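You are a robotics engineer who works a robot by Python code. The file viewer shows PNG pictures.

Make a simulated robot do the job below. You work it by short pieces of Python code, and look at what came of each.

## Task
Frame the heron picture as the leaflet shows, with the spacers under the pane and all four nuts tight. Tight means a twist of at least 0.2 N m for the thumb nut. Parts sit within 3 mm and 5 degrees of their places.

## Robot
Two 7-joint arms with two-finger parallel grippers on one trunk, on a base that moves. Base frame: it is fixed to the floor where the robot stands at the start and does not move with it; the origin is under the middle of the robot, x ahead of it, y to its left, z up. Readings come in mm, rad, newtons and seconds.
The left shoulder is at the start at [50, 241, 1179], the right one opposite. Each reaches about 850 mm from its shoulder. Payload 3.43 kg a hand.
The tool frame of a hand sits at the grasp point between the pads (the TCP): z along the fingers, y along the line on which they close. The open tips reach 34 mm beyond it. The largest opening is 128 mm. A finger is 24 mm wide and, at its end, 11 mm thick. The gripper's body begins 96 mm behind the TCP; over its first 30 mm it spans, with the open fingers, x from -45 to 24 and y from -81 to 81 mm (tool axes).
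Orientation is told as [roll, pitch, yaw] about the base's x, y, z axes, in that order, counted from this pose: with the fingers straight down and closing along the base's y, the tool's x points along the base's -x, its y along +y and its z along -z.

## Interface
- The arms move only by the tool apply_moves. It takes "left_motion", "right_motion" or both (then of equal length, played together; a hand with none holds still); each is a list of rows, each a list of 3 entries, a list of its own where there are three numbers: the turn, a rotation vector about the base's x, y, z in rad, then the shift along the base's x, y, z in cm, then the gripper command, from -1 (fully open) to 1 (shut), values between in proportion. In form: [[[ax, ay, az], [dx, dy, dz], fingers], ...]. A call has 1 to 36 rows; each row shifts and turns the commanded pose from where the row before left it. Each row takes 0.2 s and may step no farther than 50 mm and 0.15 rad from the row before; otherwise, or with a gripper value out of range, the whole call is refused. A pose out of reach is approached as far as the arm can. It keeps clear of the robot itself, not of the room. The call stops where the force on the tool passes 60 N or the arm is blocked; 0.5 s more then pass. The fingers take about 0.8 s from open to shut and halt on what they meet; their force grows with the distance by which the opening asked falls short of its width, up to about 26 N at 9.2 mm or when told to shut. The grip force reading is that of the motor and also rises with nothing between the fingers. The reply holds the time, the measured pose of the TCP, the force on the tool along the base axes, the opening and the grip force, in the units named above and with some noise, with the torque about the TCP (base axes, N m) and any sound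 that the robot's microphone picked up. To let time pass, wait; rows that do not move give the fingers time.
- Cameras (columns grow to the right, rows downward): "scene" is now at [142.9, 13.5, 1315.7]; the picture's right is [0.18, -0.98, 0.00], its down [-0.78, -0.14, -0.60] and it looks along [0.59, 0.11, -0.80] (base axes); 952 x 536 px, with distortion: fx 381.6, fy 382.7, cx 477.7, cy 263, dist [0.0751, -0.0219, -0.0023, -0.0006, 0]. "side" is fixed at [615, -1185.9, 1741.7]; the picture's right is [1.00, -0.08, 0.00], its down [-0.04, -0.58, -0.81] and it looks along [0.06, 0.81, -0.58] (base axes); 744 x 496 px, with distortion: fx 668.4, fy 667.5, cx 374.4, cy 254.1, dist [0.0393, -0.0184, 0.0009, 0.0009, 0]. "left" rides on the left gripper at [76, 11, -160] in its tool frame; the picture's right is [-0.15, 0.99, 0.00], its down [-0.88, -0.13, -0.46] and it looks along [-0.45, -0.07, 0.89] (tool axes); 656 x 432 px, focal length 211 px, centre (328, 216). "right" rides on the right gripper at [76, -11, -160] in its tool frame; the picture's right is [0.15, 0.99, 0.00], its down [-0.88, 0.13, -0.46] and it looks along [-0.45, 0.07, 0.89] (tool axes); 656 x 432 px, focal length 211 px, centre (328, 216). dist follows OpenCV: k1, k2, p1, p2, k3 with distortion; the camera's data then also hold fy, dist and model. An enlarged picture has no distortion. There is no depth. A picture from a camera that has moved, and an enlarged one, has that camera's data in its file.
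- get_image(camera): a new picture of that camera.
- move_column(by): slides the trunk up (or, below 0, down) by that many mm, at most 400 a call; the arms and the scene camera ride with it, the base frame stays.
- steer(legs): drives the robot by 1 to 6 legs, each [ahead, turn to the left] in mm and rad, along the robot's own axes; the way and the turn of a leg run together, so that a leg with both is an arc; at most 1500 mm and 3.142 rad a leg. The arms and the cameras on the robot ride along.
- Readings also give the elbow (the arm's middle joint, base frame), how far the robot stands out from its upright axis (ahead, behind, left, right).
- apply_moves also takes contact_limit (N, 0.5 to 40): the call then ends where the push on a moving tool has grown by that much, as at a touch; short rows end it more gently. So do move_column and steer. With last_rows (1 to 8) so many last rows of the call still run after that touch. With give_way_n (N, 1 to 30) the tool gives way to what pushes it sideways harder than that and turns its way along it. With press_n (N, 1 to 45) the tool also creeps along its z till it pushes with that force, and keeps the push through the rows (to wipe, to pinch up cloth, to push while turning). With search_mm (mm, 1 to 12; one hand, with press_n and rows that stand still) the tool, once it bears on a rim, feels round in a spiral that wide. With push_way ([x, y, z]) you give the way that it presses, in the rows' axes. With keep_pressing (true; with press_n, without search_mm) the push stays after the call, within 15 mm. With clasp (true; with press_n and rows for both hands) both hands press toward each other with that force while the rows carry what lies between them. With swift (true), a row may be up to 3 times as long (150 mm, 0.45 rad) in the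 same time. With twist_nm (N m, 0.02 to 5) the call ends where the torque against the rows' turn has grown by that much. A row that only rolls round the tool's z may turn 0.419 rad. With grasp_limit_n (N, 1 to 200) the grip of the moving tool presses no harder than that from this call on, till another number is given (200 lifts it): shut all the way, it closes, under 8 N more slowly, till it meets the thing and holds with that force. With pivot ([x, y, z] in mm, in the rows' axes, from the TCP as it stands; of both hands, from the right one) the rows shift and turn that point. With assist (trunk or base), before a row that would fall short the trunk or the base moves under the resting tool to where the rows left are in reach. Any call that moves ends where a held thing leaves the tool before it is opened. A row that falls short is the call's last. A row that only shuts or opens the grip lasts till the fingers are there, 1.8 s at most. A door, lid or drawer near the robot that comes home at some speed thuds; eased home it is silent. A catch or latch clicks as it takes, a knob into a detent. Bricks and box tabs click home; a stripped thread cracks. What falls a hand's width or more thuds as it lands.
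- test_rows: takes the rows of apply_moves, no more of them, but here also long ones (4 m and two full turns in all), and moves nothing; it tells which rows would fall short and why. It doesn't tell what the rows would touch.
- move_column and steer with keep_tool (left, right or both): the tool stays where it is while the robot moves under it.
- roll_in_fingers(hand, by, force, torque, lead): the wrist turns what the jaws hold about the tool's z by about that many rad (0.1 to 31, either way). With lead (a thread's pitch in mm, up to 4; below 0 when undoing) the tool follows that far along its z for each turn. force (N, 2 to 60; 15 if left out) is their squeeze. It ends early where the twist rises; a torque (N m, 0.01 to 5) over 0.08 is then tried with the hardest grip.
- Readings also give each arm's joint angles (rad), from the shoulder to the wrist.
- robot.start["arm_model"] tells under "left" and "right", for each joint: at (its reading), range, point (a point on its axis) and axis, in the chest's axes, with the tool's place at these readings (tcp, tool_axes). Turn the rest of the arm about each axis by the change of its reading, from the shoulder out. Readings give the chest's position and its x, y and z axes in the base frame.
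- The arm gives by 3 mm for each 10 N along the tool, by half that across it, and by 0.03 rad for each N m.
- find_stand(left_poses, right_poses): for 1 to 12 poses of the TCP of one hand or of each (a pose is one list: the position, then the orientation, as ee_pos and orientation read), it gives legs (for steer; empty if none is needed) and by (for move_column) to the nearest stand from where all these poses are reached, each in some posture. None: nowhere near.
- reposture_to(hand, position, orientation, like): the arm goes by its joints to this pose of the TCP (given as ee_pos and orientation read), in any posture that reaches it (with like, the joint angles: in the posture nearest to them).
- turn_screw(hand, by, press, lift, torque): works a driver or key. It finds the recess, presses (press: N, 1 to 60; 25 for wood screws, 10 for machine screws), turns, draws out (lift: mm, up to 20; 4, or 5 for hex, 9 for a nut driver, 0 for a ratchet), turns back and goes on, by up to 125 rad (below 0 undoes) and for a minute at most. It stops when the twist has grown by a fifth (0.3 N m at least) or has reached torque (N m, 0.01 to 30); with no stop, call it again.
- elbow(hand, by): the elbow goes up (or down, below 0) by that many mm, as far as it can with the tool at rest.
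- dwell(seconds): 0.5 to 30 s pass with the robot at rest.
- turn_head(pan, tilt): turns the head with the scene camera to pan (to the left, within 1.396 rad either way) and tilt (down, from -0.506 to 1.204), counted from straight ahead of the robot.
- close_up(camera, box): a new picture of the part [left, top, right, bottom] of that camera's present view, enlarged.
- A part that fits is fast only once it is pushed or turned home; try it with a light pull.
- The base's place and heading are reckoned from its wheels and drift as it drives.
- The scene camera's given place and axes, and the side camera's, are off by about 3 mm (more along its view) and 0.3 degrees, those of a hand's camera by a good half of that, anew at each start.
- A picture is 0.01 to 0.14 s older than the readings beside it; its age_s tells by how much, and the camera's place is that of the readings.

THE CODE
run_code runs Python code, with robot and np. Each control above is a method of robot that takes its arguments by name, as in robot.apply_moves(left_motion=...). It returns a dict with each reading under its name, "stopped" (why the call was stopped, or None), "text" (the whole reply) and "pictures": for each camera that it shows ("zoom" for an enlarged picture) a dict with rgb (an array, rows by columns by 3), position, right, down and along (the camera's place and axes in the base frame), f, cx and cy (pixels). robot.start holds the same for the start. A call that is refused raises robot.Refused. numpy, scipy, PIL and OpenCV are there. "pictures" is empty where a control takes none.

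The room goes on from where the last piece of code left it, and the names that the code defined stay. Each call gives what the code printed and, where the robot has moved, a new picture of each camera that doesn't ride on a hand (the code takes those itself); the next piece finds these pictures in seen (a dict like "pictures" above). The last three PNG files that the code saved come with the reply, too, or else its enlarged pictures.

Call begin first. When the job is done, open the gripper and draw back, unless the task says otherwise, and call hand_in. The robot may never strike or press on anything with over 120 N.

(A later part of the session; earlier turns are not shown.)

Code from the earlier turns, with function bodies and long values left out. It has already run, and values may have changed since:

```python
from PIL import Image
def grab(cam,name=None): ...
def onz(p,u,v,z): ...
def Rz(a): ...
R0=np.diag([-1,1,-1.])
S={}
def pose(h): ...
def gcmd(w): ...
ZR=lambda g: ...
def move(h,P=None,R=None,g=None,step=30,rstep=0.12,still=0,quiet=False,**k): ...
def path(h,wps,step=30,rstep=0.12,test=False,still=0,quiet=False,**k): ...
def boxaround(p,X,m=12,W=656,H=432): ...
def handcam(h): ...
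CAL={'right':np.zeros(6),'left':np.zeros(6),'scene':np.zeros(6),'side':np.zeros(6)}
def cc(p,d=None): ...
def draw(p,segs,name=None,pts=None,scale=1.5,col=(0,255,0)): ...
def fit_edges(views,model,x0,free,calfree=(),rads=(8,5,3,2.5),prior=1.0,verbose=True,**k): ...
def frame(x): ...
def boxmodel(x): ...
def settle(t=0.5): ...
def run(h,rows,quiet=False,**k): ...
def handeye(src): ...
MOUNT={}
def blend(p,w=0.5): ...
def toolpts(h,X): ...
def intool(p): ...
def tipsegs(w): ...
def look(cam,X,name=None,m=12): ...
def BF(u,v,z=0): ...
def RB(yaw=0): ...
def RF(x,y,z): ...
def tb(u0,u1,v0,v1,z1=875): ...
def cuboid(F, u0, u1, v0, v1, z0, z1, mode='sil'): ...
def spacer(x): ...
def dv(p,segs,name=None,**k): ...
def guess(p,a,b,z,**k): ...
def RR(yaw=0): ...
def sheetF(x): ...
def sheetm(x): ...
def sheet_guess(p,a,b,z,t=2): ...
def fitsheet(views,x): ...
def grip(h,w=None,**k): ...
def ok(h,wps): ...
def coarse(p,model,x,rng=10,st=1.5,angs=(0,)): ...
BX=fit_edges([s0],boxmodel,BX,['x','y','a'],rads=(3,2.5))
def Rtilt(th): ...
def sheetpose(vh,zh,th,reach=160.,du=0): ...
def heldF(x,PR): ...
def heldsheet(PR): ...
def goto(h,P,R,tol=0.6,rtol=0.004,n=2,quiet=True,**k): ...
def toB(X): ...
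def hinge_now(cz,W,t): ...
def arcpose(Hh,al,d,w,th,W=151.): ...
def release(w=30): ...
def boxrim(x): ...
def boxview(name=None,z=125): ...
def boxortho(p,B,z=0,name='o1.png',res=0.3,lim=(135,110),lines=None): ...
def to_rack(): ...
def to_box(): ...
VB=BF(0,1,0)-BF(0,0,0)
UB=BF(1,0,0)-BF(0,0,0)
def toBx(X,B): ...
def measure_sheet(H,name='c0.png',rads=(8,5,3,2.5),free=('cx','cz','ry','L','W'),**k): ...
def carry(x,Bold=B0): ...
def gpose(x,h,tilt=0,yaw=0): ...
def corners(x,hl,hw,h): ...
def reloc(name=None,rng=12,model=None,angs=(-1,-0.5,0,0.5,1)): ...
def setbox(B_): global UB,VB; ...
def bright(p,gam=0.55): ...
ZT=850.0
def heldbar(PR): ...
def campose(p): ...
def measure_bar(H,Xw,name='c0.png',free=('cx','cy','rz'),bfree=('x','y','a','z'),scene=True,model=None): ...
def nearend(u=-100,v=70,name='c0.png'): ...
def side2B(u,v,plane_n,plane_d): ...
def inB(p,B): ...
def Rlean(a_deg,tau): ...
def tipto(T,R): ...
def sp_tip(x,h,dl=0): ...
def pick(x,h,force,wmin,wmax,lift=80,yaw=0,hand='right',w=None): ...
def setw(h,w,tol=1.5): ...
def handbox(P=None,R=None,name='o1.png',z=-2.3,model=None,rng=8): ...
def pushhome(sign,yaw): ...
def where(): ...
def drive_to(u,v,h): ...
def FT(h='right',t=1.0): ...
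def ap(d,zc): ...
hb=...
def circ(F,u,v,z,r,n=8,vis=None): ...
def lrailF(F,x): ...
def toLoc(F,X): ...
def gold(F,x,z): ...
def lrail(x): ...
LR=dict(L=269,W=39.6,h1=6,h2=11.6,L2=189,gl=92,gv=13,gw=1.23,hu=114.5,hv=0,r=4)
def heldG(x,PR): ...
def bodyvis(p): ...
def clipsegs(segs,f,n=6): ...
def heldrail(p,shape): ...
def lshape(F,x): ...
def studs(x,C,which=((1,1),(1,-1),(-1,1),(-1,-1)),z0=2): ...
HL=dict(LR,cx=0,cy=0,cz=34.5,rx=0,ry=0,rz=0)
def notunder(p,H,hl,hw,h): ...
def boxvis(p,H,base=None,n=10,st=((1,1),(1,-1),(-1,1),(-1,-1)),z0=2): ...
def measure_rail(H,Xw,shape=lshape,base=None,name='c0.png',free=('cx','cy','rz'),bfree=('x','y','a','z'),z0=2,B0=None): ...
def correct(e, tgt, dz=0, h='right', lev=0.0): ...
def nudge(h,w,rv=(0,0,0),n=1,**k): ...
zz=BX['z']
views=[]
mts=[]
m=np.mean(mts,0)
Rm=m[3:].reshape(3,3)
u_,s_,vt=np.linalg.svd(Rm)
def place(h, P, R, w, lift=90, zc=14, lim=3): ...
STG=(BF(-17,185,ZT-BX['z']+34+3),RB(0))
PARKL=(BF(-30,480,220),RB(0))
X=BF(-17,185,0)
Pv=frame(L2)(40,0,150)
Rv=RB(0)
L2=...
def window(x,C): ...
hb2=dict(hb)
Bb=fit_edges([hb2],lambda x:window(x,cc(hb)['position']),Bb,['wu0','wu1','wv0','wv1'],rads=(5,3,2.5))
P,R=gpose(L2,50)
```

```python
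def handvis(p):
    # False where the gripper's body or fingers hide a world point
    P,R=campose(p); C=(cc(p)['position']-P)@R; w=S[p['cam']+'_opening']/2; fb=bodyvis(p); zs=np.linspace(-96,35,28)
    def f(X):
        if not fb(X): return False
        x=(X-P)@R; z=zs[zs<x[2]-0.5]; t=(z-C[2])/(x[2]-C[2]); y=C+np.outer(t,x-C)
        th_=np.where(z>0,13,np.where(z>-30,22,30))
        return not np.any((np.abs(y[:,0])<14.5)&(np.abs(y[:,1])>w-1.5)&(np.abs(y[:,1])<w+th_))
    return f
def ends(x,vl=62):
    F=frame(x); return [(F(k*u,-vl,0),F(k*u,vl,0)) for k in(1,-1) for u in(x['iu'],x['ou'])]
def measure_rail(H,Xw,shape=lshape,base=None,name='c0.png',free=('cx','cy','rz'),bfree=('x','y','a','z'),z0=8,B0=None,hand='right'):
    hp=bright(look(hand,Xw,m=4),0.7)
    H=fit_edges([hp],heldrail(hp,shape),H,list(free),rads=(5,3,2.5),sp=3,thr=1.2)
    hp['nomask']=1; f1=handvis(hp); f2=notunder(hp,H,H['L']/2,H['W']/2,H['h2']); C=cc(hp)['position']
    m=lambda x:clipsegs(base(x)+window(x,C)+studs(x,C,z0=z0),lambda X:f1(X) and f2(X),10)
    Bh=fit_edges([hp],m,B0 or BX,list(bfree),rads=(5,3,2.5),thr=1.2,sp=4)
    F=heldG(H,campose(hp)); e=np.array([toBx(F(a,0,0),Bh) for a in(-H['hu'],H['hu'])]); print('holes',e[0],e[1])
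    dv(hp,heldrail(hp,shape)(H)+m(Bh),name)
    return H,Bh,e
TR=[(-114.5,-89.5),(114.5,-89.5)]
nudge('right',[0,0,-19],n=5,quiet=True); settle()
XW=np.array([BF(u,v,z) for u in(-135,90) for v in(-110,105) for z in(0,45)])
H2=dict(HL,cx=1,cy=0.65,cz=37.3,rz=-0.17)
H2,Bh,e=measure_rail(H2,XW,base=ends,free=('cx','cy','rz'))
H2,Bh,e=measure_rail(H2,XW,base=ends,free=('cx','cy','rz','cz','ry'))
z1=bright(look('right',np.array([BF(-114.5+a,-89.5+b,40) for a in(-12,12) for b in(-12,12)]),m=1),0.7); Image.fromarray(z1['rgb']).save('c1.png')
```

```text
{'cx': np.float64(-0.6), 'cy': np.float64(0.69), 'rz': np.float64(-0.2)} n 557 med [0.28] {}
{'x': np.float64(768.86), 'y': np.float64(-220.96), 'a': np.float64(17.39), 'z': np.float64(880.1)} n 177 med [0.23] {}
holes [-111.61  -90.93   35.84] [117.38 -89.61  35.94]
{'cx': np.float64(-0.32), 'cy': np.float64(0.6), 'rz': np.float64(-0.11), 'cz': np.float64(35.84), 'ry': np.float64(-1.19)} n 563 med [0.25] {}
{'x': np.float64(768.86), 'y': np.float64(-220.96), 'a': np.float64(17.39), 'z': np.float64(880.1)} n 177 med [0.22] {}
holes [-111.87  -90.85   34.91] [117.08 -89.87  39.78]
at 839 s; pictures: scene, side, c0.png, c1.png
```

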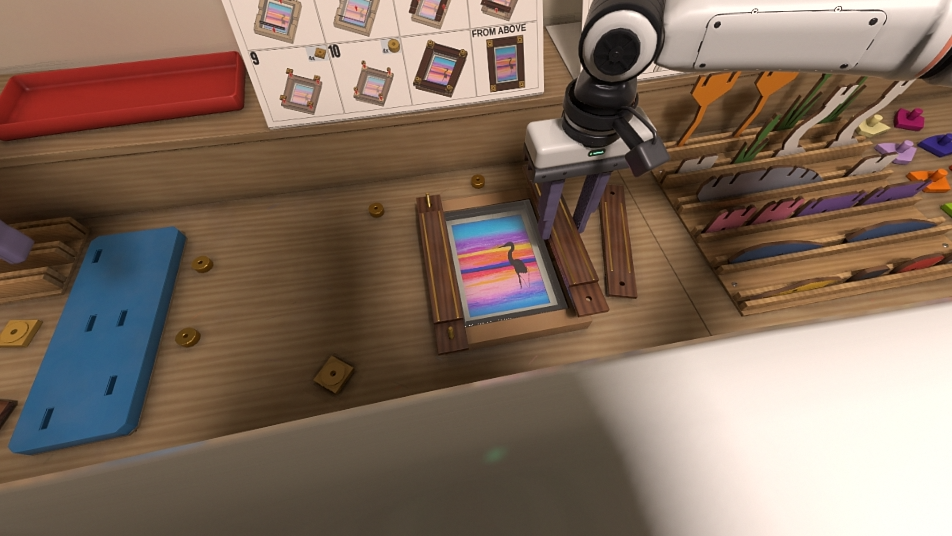

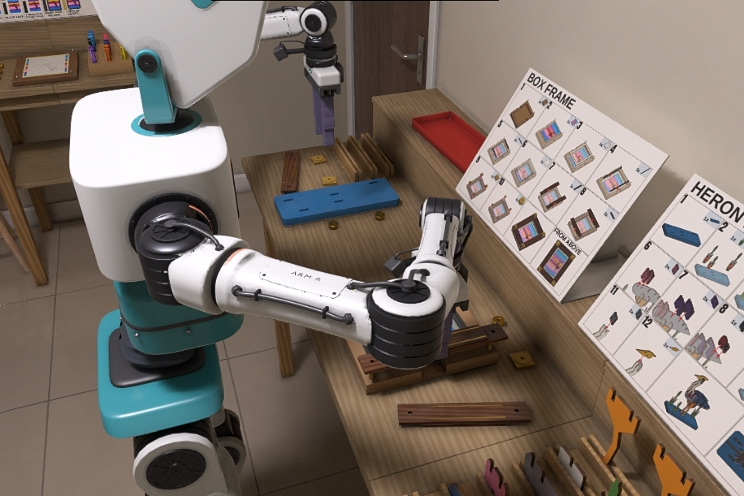

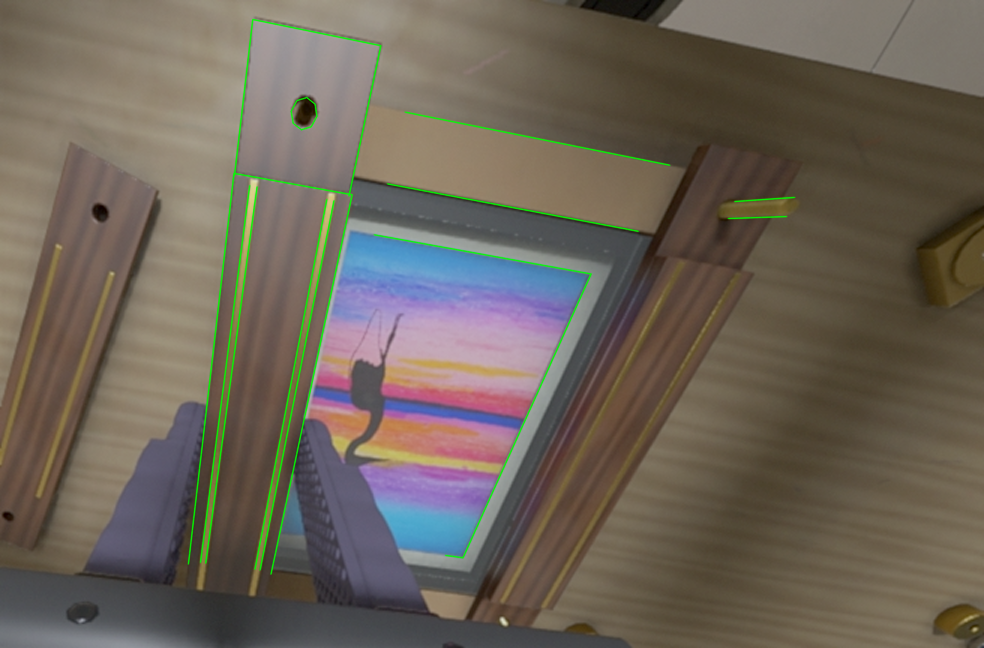

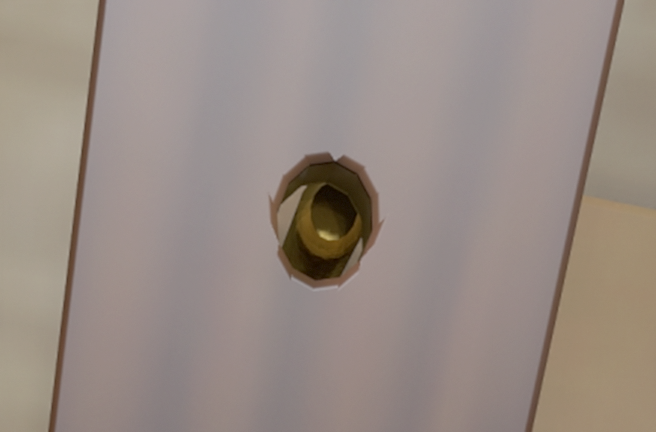

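```python
print(toB(onz(cc(z1),327,221,zz+42))-toB(onz(cc(z1),334,213,zz+34)))
correct(e,TR,dz=1.0); settle()
H2,Bh,e=measure_rail(H2,XW,base=ends)
z1=bright(look('right',np.array([BF(-114.5+a,-89.5+b,40) for a in(-12,12) for b in(-12,12)]),m=1),0.7); Image.fromarray(z1['rgb']).save('c1.png')
print(toB(pose('right')[0]),S['right_orientation'])
```

```text
[ 2.18 -0.98  8.  ]
shift [-2.61  0.86] turn -0.24588292159175926
{'cx': np.float64(-0.3), 'cy': np.float64(0.6), 'rz': np.float64(-0.1)} n 568 med [0.26] {}
{'x': np.float64(769.04), 'y': np.float64(-220.69), 'a': np.float64(17.44), 'z': np.float64(879.67)} n 182 med [0.23] {}
holes [-114.85  -89.34   34.46] [114.1  -90.56  39.34]
[ -1.2  -90.57  73.9 ] [0.0, -0.001, 0.297]
at 840 s; pictures: scene, side, c0.png, c1.png
```

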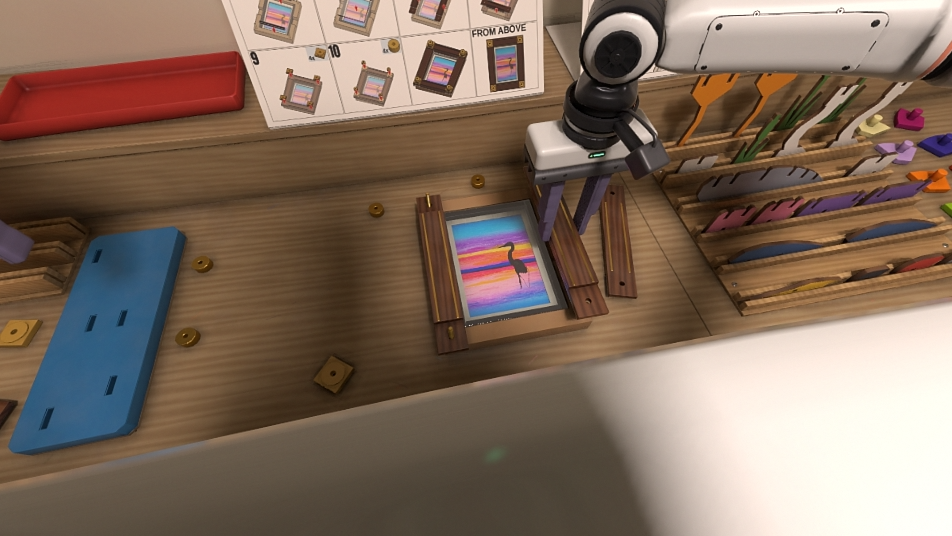

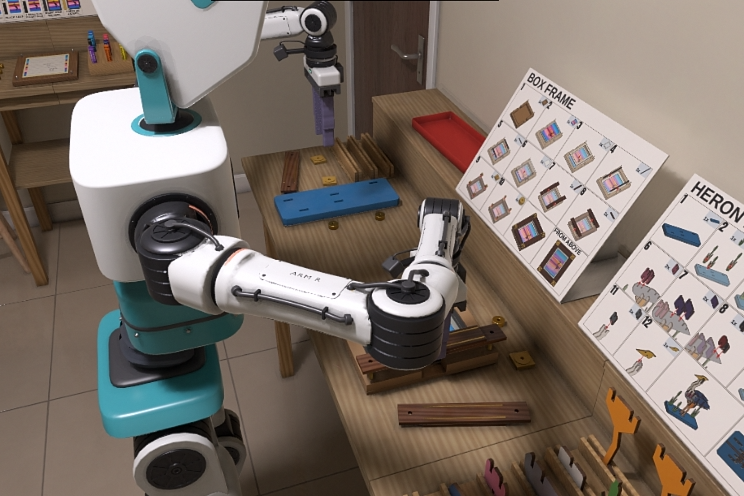

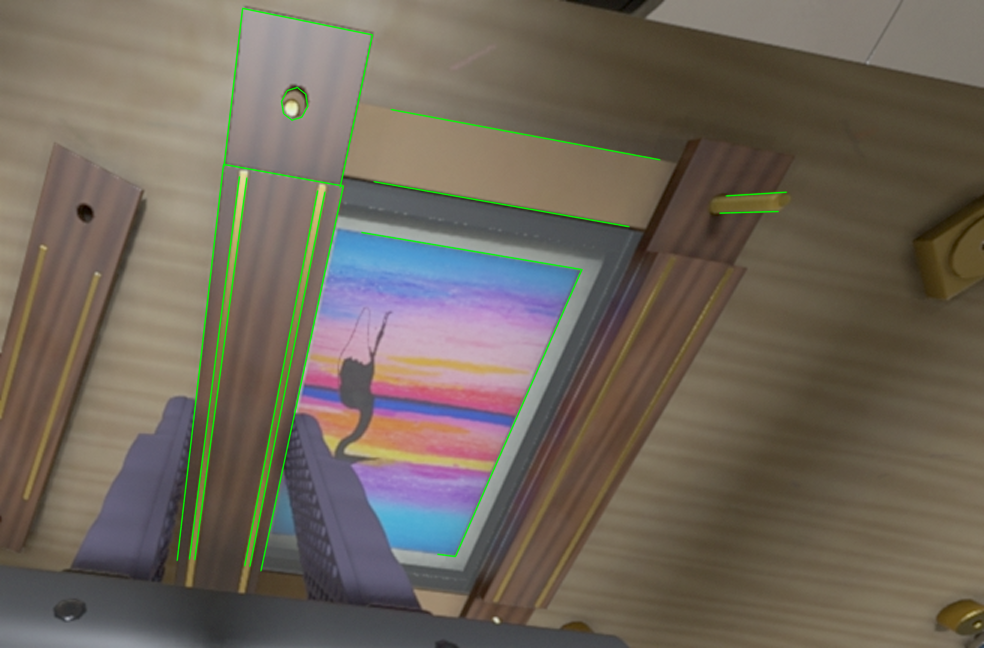

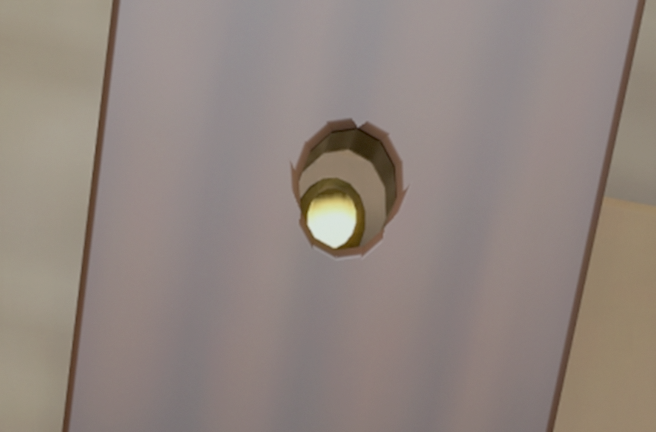

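```python
nudge('right',UB*0.3+VB*0.1,rv=(0,0,np.radians(0.2)),quiet=True); print(*FT(t=0.5))
r=nudge('right',[0,0,-14],n=14,contact_limit=3); print(*FT(t=0.5)); print(toB(pose('right')[0])-[0,0,37])
if not r['stopped']:
    r=nudge('right',[0,0,-27],n=22,contact_limit=4); print(*FT(t=0.5)); print(toB(pose('right')[0])-[0,0,37])
z1=bright(look('right',np.array([BF(-114.5+a,-89.5+b,20) for a in(-22,22) for b in(-22,22)]),m=1),0.7); Image.fromarray(z1['rgb']).save('c1.png')
z3=bright(look('side',np.array([BF(u,-89.5,z) for u in(-145,145) for z in(0,55)]),m=1),0.7); Image.fromarray(z3['rgb']).save('c2.png')
```

```text
[-0.22 -0.06 -1.07] [-0.   -0.04  0.02]
t 844.1 stop: None | pos [795.2, -307.0, 938.0] ori [0.0, -0.001, 0.297] F [0.4, 0.1, -0.8] T [0.02, 0.03, 0.02] open 39.6 gf 20.6
[ 0.    0.14 -0.53] [-0.03  0.01  0.03]
[ -0.61 -90.02  26.2 ]
  >> ["stopped in row 22 (right hand): the force on the tool changed by as much as was asked; the commanded pose now lies on the row's line, as far along as the tool got"]
t 849.9 stop: stopped in row 22 (right hand): the force on the tool changed by as much as was asked; the commanded pose now lies on the row's line, as far along as the tool got | pos [795.7, -307.3, 917.2] ori [0.0, -0.001, 0.297] F [-0.2, -0.1, -0.4] T [-0.01, -0.01, 0.01] open 39.6 gf 20.3
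[ 0.02  0.26 -1.22] [0.06 0.   0.01]
[ -0.8  -90.28   5.5 ]
at 850 s; pictures: scene, side, c1.png, c2.png
```

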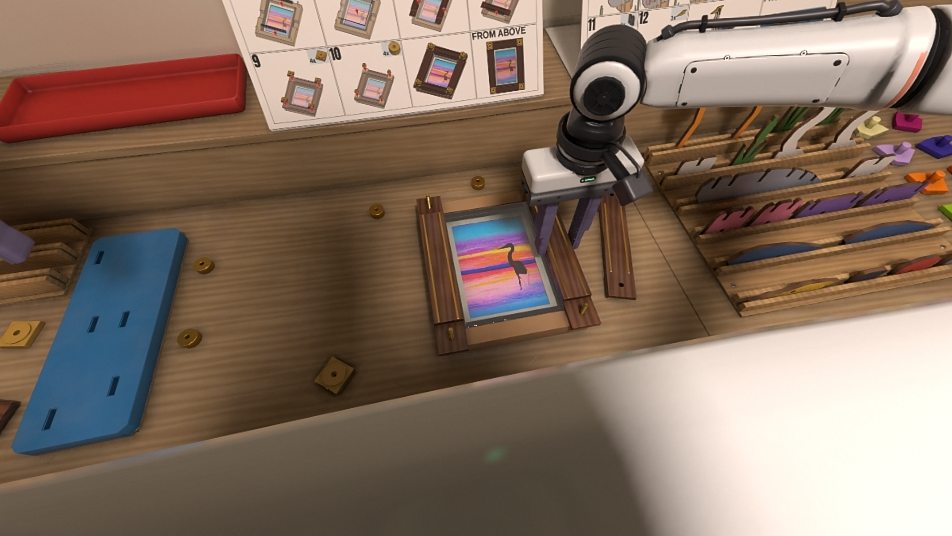

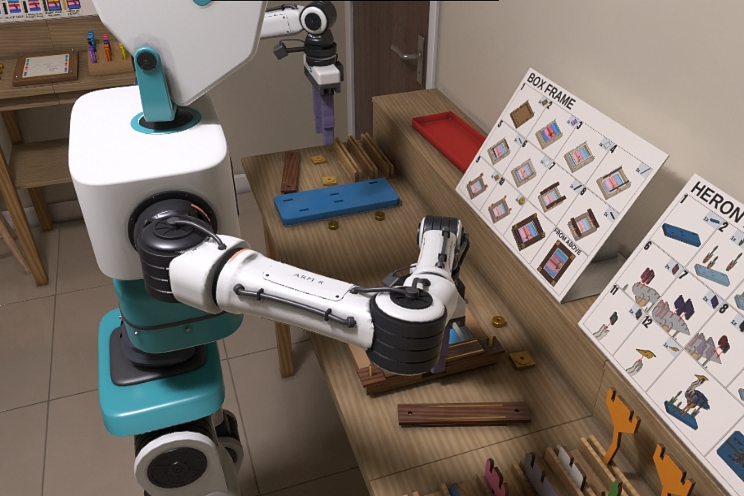

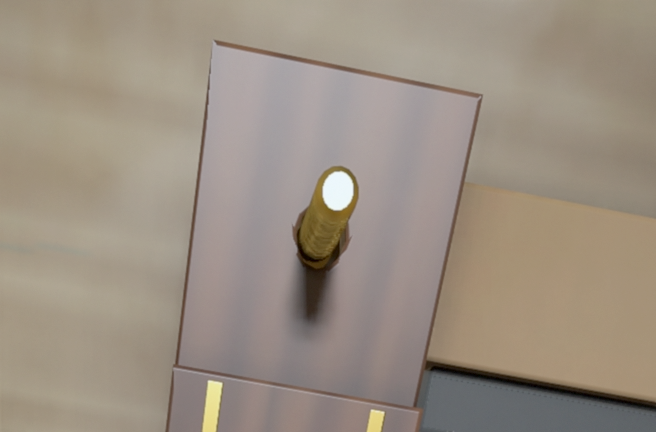

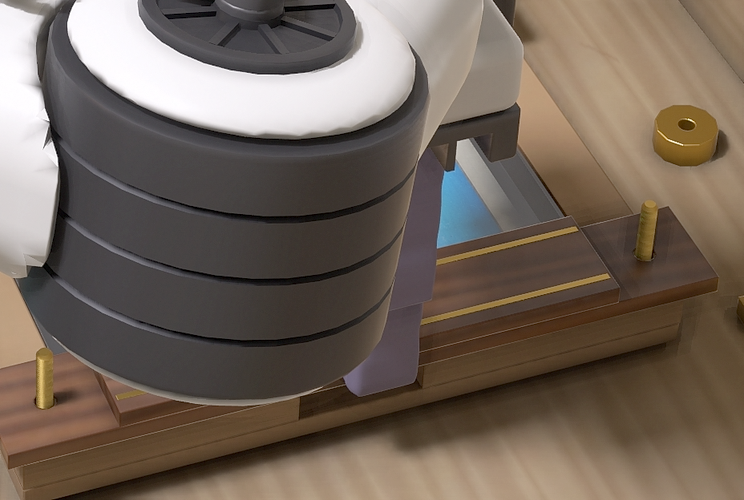

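```python
for i in range(3):
    r=settle(0.5); print(r['right_ee_pos'],r['chest position'],r['right_mean force'],toB(pose('right')[0]))
print(BX['z'],UB,VB)
r=nudge('right',[0,0,-5],n=10,contact_limit=3); print(*FT(t=0.5),toB(pose('right')[0]))
```

```text
[795.9, -307.3, 920.9] [317.4, -246.7, 1231.7] [-0.08, 0.2, -0.75] [ -0.73 -90.4   42.5 ]
[795.9, -307.3, 920.9] [317.4, -246.7, 1231.7] [0.09, -0.26, -0.58] [ -0.73 -90.4   42.5 ]
[795.8, -307.3, 920.8] [317.4, -246.7, 1231.7] [0.19, 0.5, -0.89] [ -0.83 -90.37  42.4 ]
878.4 [0.95 0.3  0.  ] [-0.3   0.95  0.  ]
  >> ["stopped in row 8 (right hand): the force on the tool changed by as much as was asked; the commanded pose now lies on the row's line, as far along as the tool got"]
t 854.0 stop: stopped in row 8 (right hand): the force on the tool changed by as much as was asked; the commanded pose now lies on the row's line, as far along as the tool got | pos [796.5, -306.4, 917.5] ori [0.0, -0.002, 0.297] F [-0.1, -0.1, -0.8] T [0.0, 0.0, 0.04] open 39.6 gf 20.3
[ 0.24 -0.08 -0.72] [-0.01 -0.03  0.02] [ -1.45 -91.02  40.9 ]
at 854 s; pictures: scene, side
```

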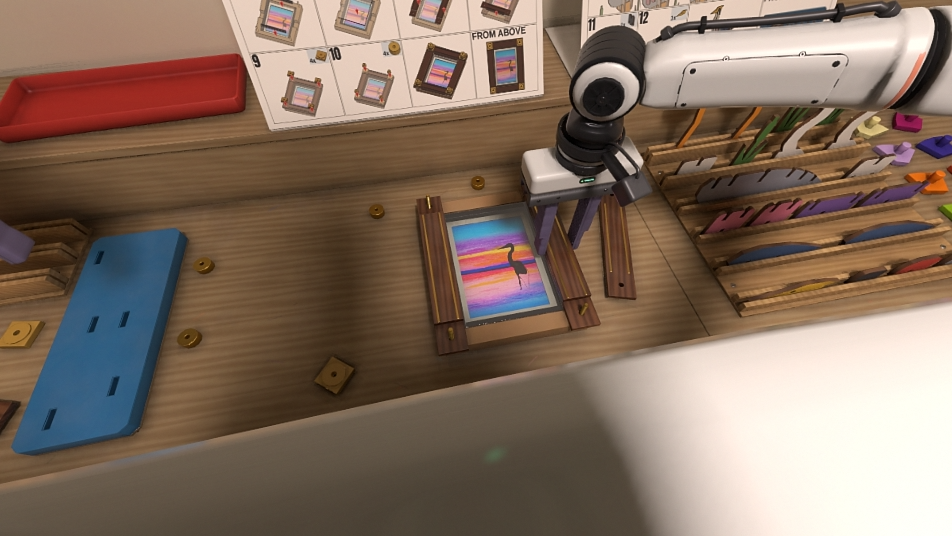

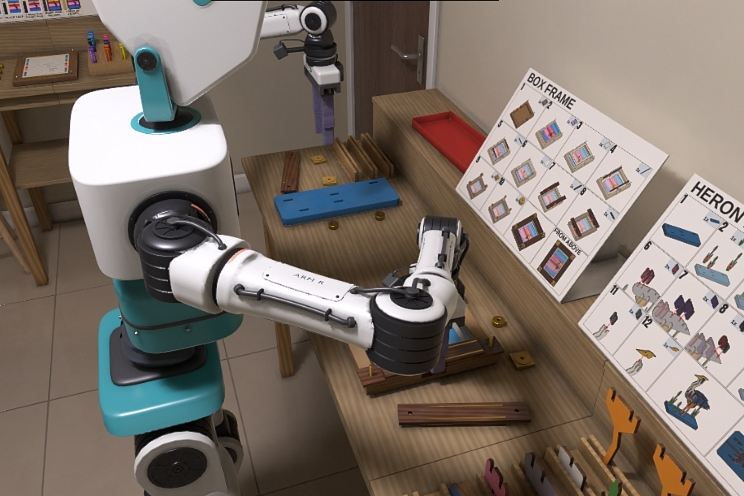

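```python
nudge('right',[0,0,-0.6],quiet=True); print(*FT(t=0.5))
run('right',[ZR(gcmd(w)) for w in(42,45,48,50)],quiet=True,grasp_limit_n=200); r=settle(); print(r['right_opening'],r['right_mean force'])
if r['right_opening']>46:
    nudge('right',[0,0,20],n=5,quiet=True); nudge('right',[0,0,70],n=4,quiet=True); r=settle()
z3=bright(look('side',np.array([BF(u,-89.5,z) for u in(-145,145) for z in(-10,45)]),m=1),0.7); Image.fromarray(z3['rgb']).save('c2.png')
X=BF(13,-197,0); S1=dict(LR,x=X[0],y=X[1],z=ZT,a=BX['a']-17,L=219,L2=139,hu=89.5,gl=67,h1=6,h2=11.6)
Pv=frame(S1)(40,0,150); Rv=Rz(np.radians(S1['a']))@R0
if ok('right',[(Pv,Rv)]):
    goto('right',Pv,Rv,n=0,step=25); setw('right',58)
    v1=bright(look('right',corners(S1,120,25,18),m=6),0.7); Image.fromarray(v1['rgb']).save('c0.png')
    sl=look('scene',corners(S1,120,25,18),m=6); Image.fromarray(sl['rgb']).save('c1.png')
```

```text
[ 0.17 -0.14 -0.23] [-0.   -0.04 -0.02]
49.6 [0.18, -0.29, -0.1]
at 864 s; pictures: scene, side, c2.png, c0.png, c1.png
```

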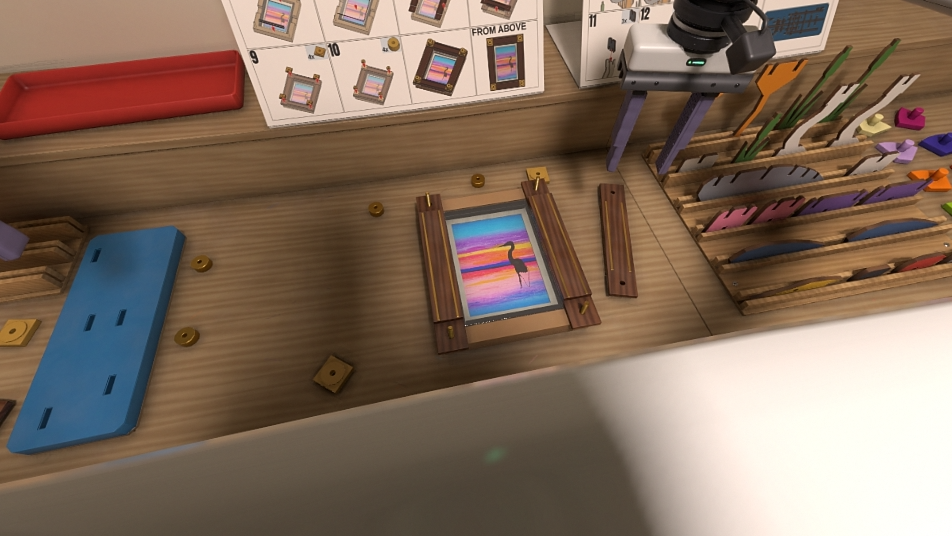

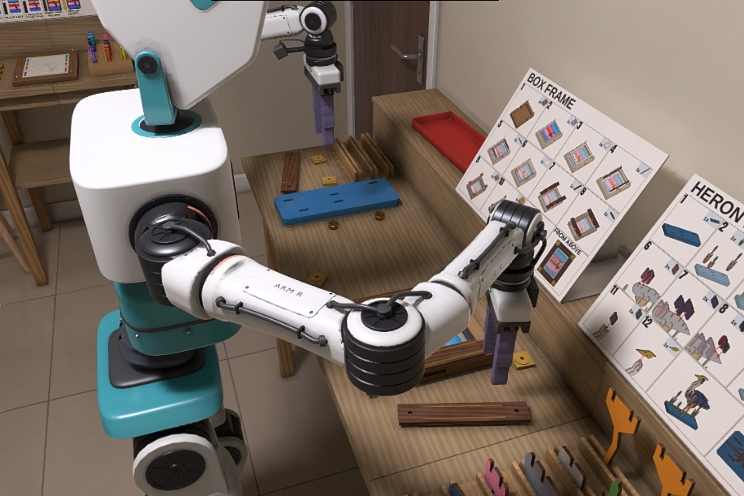

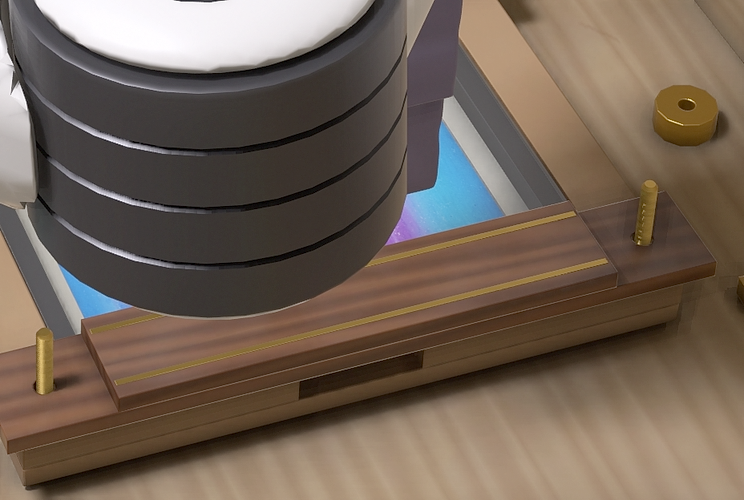

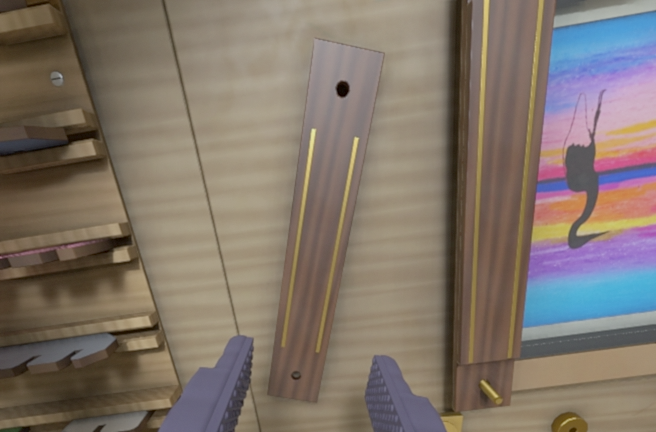

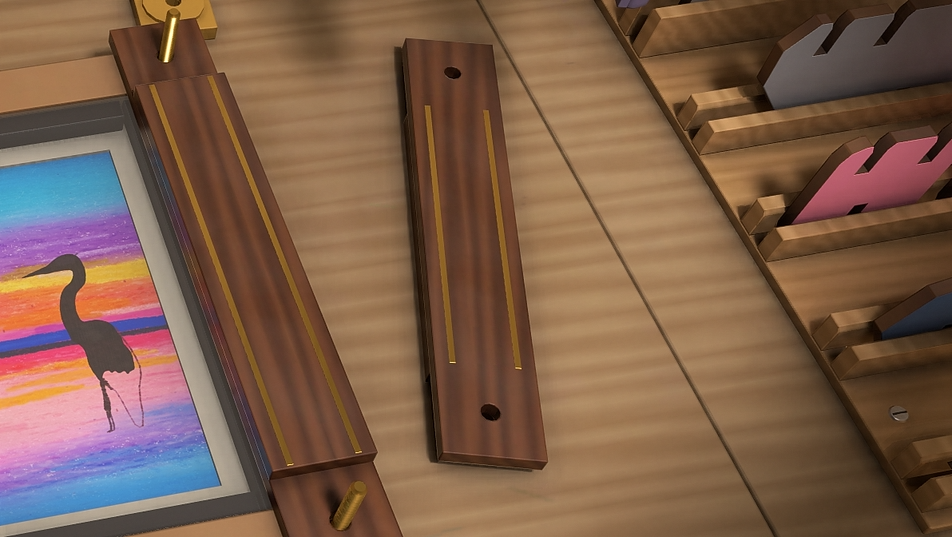

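```python
def sshape(F,x):
    L,W_,h2=x['L']/2,x['W']/2,x['h2']
    s=[(F(k*L,-W_,h2),F(k*L,W_,h2)) for k in(1,-1)]
    for j in(1,-1): s.append((F(-L,j*W_,h2),F(L,j*W_,h2)))
    return s+circ(F,x['hu'],x['hv'],h2,x['r'])+circ(F,-x['hu'],x['hv'],h2,x['r'])+gold(F,x,h2)
def srail(x): return sshape(frame(x),x)
g_=guess(v1,(342,89),(296,376),ZT+12); print(g_); S1.update(x=g_['x'],y=g_['y'],a=g_['a'])
S1=fit_edges([v1],srail,S1,['x','y','a','z'],rads=(4,3,2.5),thr=1.5)
Sx=fit_edges([v1],srail,S1,['x','y','a','L','W','hv','gv'],rads=(3,2.5),thr=1.5)
dv(v1,srail(S1),'c0.png',scale=1)
z3=bright(look('side',corners(S1,120,25,18),m=1),0.7); Image.fromarray(z3['rgb']).save('c2.png')
P,R=gpose(S1,100)
for u in(114.5,-114.5):
    for y in(90,-90):
        print(u,y,ok('right',[(P,R),(BF(u,0,110),RB(np.radians(y))),(BF(u,0,36),RB(np.radians(y)))]))
```

```text
{'x': np.float64(839.9391845288947), 'y': np.float64(-405.7759347903473), 'z': 850.0, 'a': 0.24126825563125168, 'L': 180.03994846713178}
{'x': np.float64(840.36), 'y': np.float64(-406.03), 'a': np.float64(0.09), 'z': np.float64(851.46)} n 295 med [0.28] {}
{'x': np.float64(840.03), 'y': np.float64(-405.99), 'a': np.float64(0.1), 'L': np.float64(218.15), 'W': np.float64(40.29), 'hv': np.float64(0.06), 'gv': np.float64(12.9)} n 297 med [0.13] {}
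114.5 90 True
114.5 -90 True
-114.5 90 True
right hand would fall short: row 3 (row 3: joint 3, 7 at its end (1 is at the shoulder); short by 12.0 mm and 0.0 rad; another posture of the arm reaches the last pose; with assist the robot looks for a place from which the rows are in reach)
-114.5 -90 False
at 864 s; pictures: scene, side, c0.png, c2.png
```

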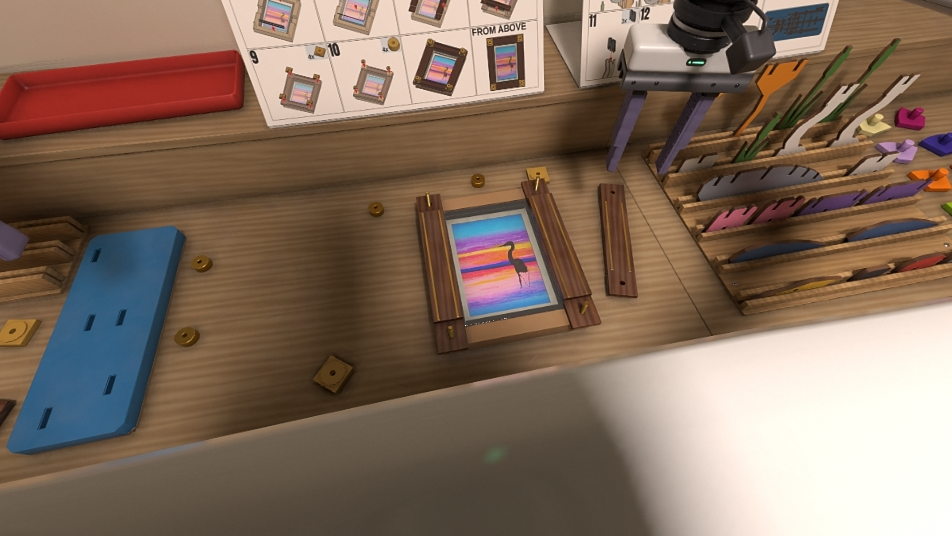

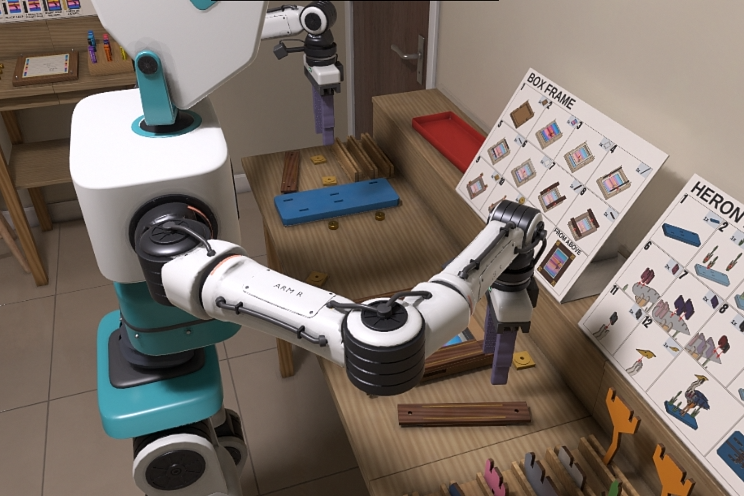

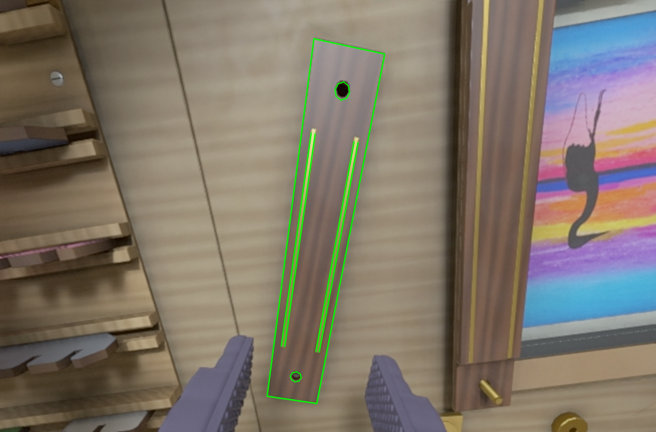

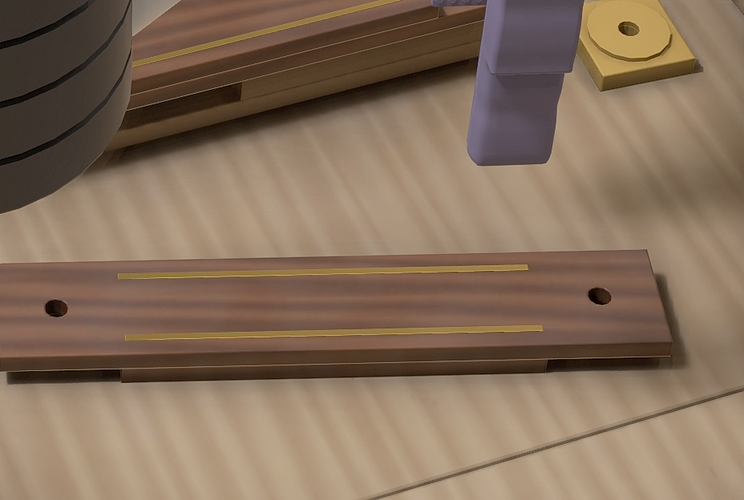

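```python
SR=dict(L=219,W=39.8,h1=6,h2=11.6,L2=138,gl=67,gv=13,gw=1.23,hu=89.5,hv=0,r=4)
P,R=gpose(S1,50); Y90=RB(np.pi/2)
wps=[(BF(20,-60,110),gpose(S1,0)[1]),(BF(40,-10,110),Y90),(BF(114.5,0,100),Y90)]
if ok('right',[(P,R),gpose(S1,3),gpose(S1,105)]+wps):
    goto('right',P,R,n=0,step=20)
    good=pick(S1,3.0,22,36,41,lift=102); print(good)
    if good:
        path('right',wps,step=15,rstep=0.1,quiet=True); r=settle(); print(r['right_opening'],r['right_mean force'],toB(pose('right')[0]))
        hf=grab('right'); Image.fromarray(bright(hf,0.7)['rgb']).save('c0.png')
```

```text
tip h 1.2999999999999545
grip 39.2 21.2 [0.14, -0.3, -0.08]
lifted 39.2 [0.1, 0.39, -0.82]
True
39.2 [0.2, -0.17, -0.74] [115.93  -0.48  99.2 ]
at 885 s; pictures: scene, side, c0.png
```

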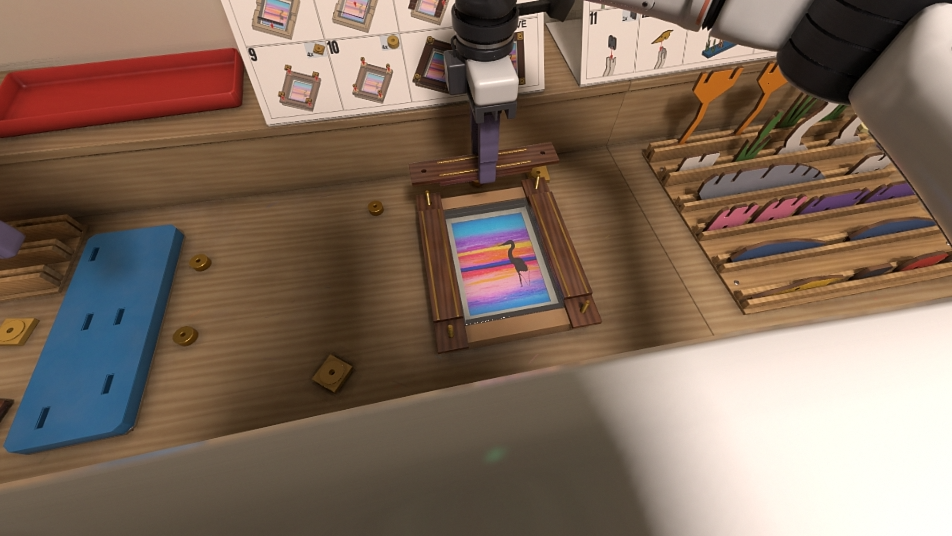

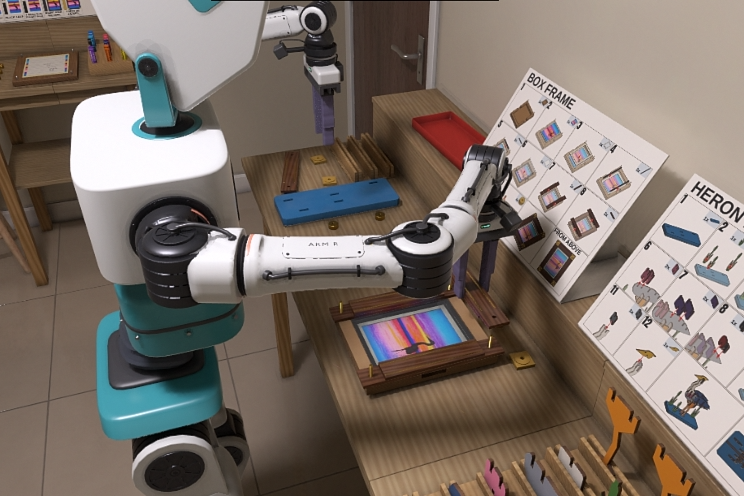

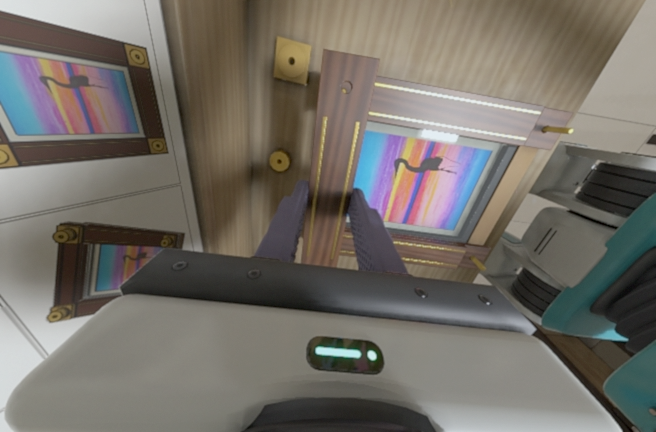

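```python
TT=[(114.5,-89.5),(114.5,89.5)]
nudge('right',[0,0,-30],n=6,quiet=True); settle()
XW=np.array([BF(u,v,z) for u in(-130,135) for v in(-112,100) for z in(0,45)])
H3=dict(SR,cx=0,cy=0.65,cz=35.5,rx=0,ry=0,rz=-0.17)
H3,Bh,e=measure_rail(H3,XW,shape=sshape,base=ends,free=('cx','cy','rz'))
z1=bright(look('right',np.array([BF(114.5+a,-89.5+b,40) for a in(-12,12) for b in(-12,12)]),m=1),0.7); Image.fromarray(z1['rgb']).save('c1.png')
s2=bright(look('scene',np.array([BF(114.5+a,b,z) for a in(-22,22) for b in(-115,115) for z in(0,48)]),m=1),0.7); Image.fromarray(s2['rgb']).save('c2.png')
```

```text
{'cx': np.float64(2.09), 'cy': np.float64(1.01), 'rz': np.float64(-0.64)} n 496 med [0.25] {}
{'x': np.float64(768.13), 'y': np.float64(-222.8), 'a': np.float64(17.58), 'z': np.float64(876.96)} n 210 med [0.33] {}
holes [116.46 -91.76  35.69] [116.42  87.24  35.11]
at 887 s; pictures: scene, side, c0.png, c1.png, c2.png
```

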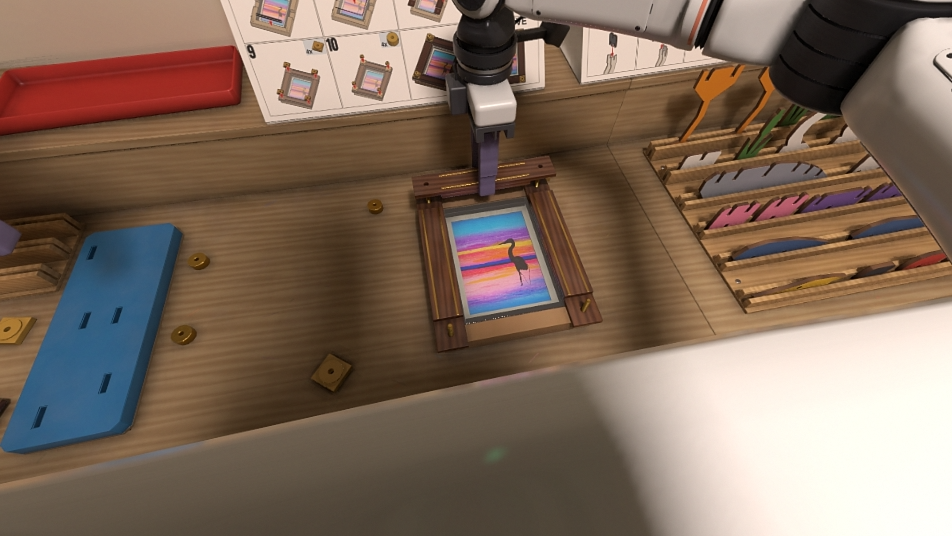

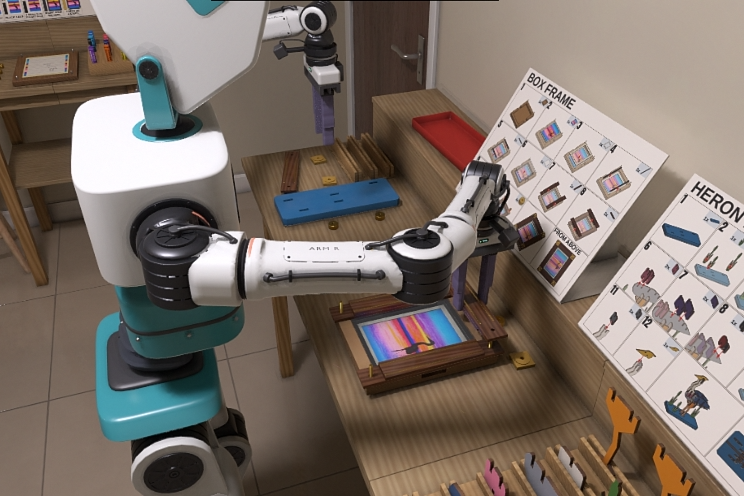

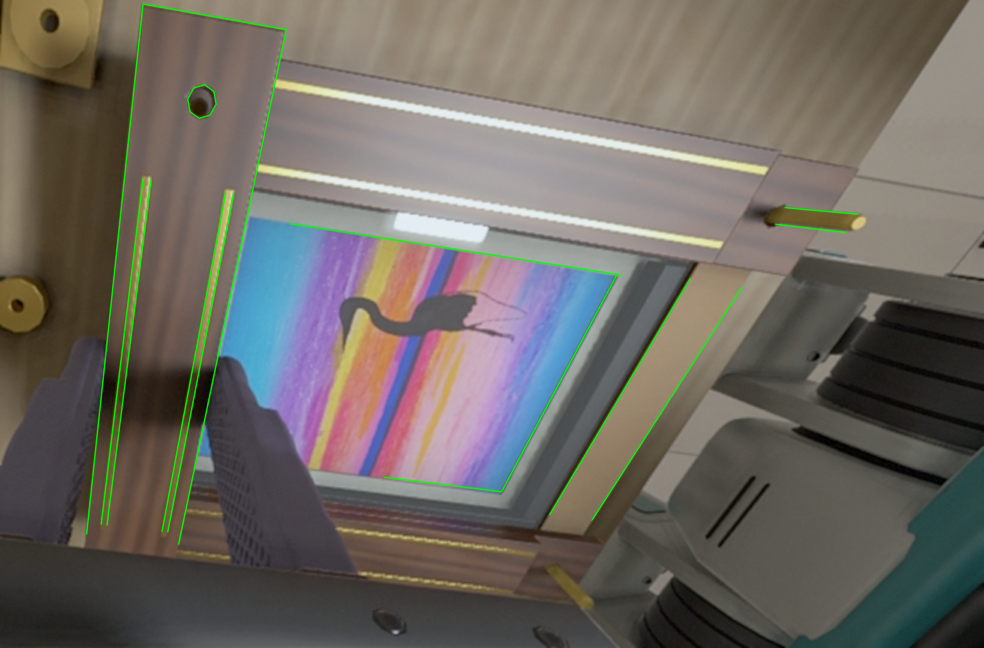

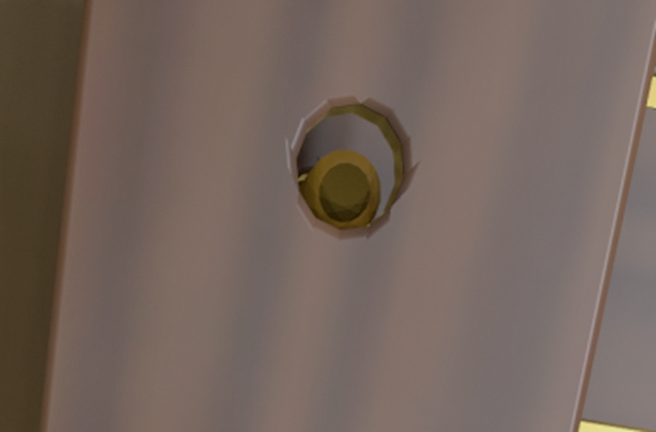

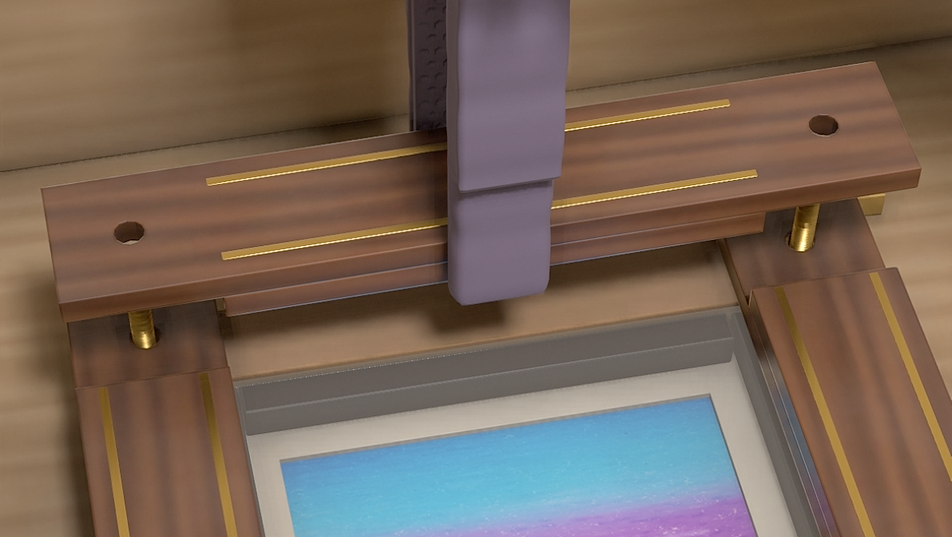

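```python
print('direct',toB(onz(cc(z1),353,167,zz+47))-toB(onz(cc(z1),345,192,zz+34)))
def scene_rail(H,shape,base,X,name='c2.png'):
    sp=look('scene',X,m=4); sp['nomask']=1; C=cc(sp)['position']; F=heldG(H,pose('right')); d=F(1,0,0)-F(0,0,0); O=F(0,0,0)
    x=dict(H,x=O[0],y=O[1],z=O[2],a=np.degrees(np.arctan2(d[1],d[0])))
    x=coarse(sp,lambda x:shape(frame(x),x),x,rng=4,st=0.7); x=fit_edges([sp],lambda x:shape(frame(x),x),x,['x','y','a'],rads=(3,2.5))
    m=lambda b:base(b)+window(b,C)+studs(b,C,z0=14)
    b=coarse(sp,m,BX,rng=4,st=0.7); b=fit_edges([sp],m,b,['x','y','a'],rads=(3,2.5))
    print('scene holes',[toBx(frame(x)(k*H['hu'],0,0),b) for k in(-1,1)])
    dv(sp,shape(frame(x),x)+m(b),name,scale=1)
scene_rail(H3,sshape,lambda b:ends(b)[2:]+ends(b)[:1],np.array([BF(u,v,z) for u in(-130,135) for v in(-112,112) for z in(0,48)]))
```

```text
direct [ 0.61 -0.68 13.  ]
{'x': np.float64(880.86), 'y': np.float64(-187.04), 'a': np.float64(108.16)} n 222 med [0.19] {}
{'x': np.float64(770.08), 'y': np.float64(-221.33), 'a': np.float64(17.26)} n 267 med [0.33] {}
scene holes [array([117.38, -89.62,  33.91]), array([114.55,  89.36,  33.91])]
at 887 s; pictures: c2.png
```

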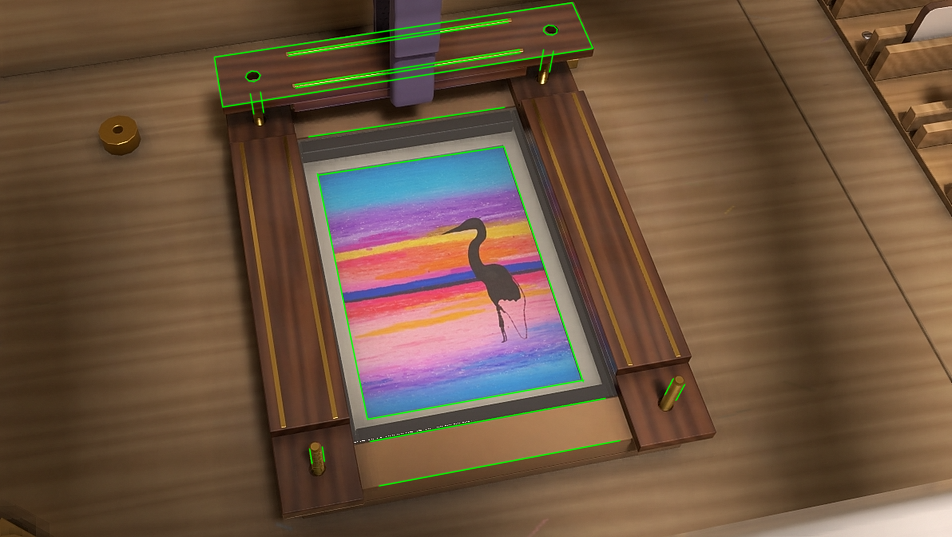

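```python
print(S['right_orientation'],np.degrees(S['right_orientation'][2]))
d1=bright(look('side',np.array([BF(114.5+a,b,z) for a in(-25,25) for b in(-115,115) for z in(0,48)]),m=1),0.7); Image.fromarray(d1['rgb']).save('c0.png')
s3=bright(look('scene',np.array([BF(114.5+a,89.5+b,z) for a in(-22,22) for b in(-25,25) for z in(0,48)]),m=1),0.7); Image.fromarray(s3['rgb']).save('c1.png')
h4=bright(look('right',np.array([BF(114.5+a,b,z) for a in(-50,25) for b in(20,110) for z in(0,48)]),m=1),0.7); Image.fromarray(h4['rgb']).save('c2.png')
```

```text
[0.004, 0.003, 1.865] 106.85662879189853
at 887 s; pictures: c0.png, c1.png, c2.png
```

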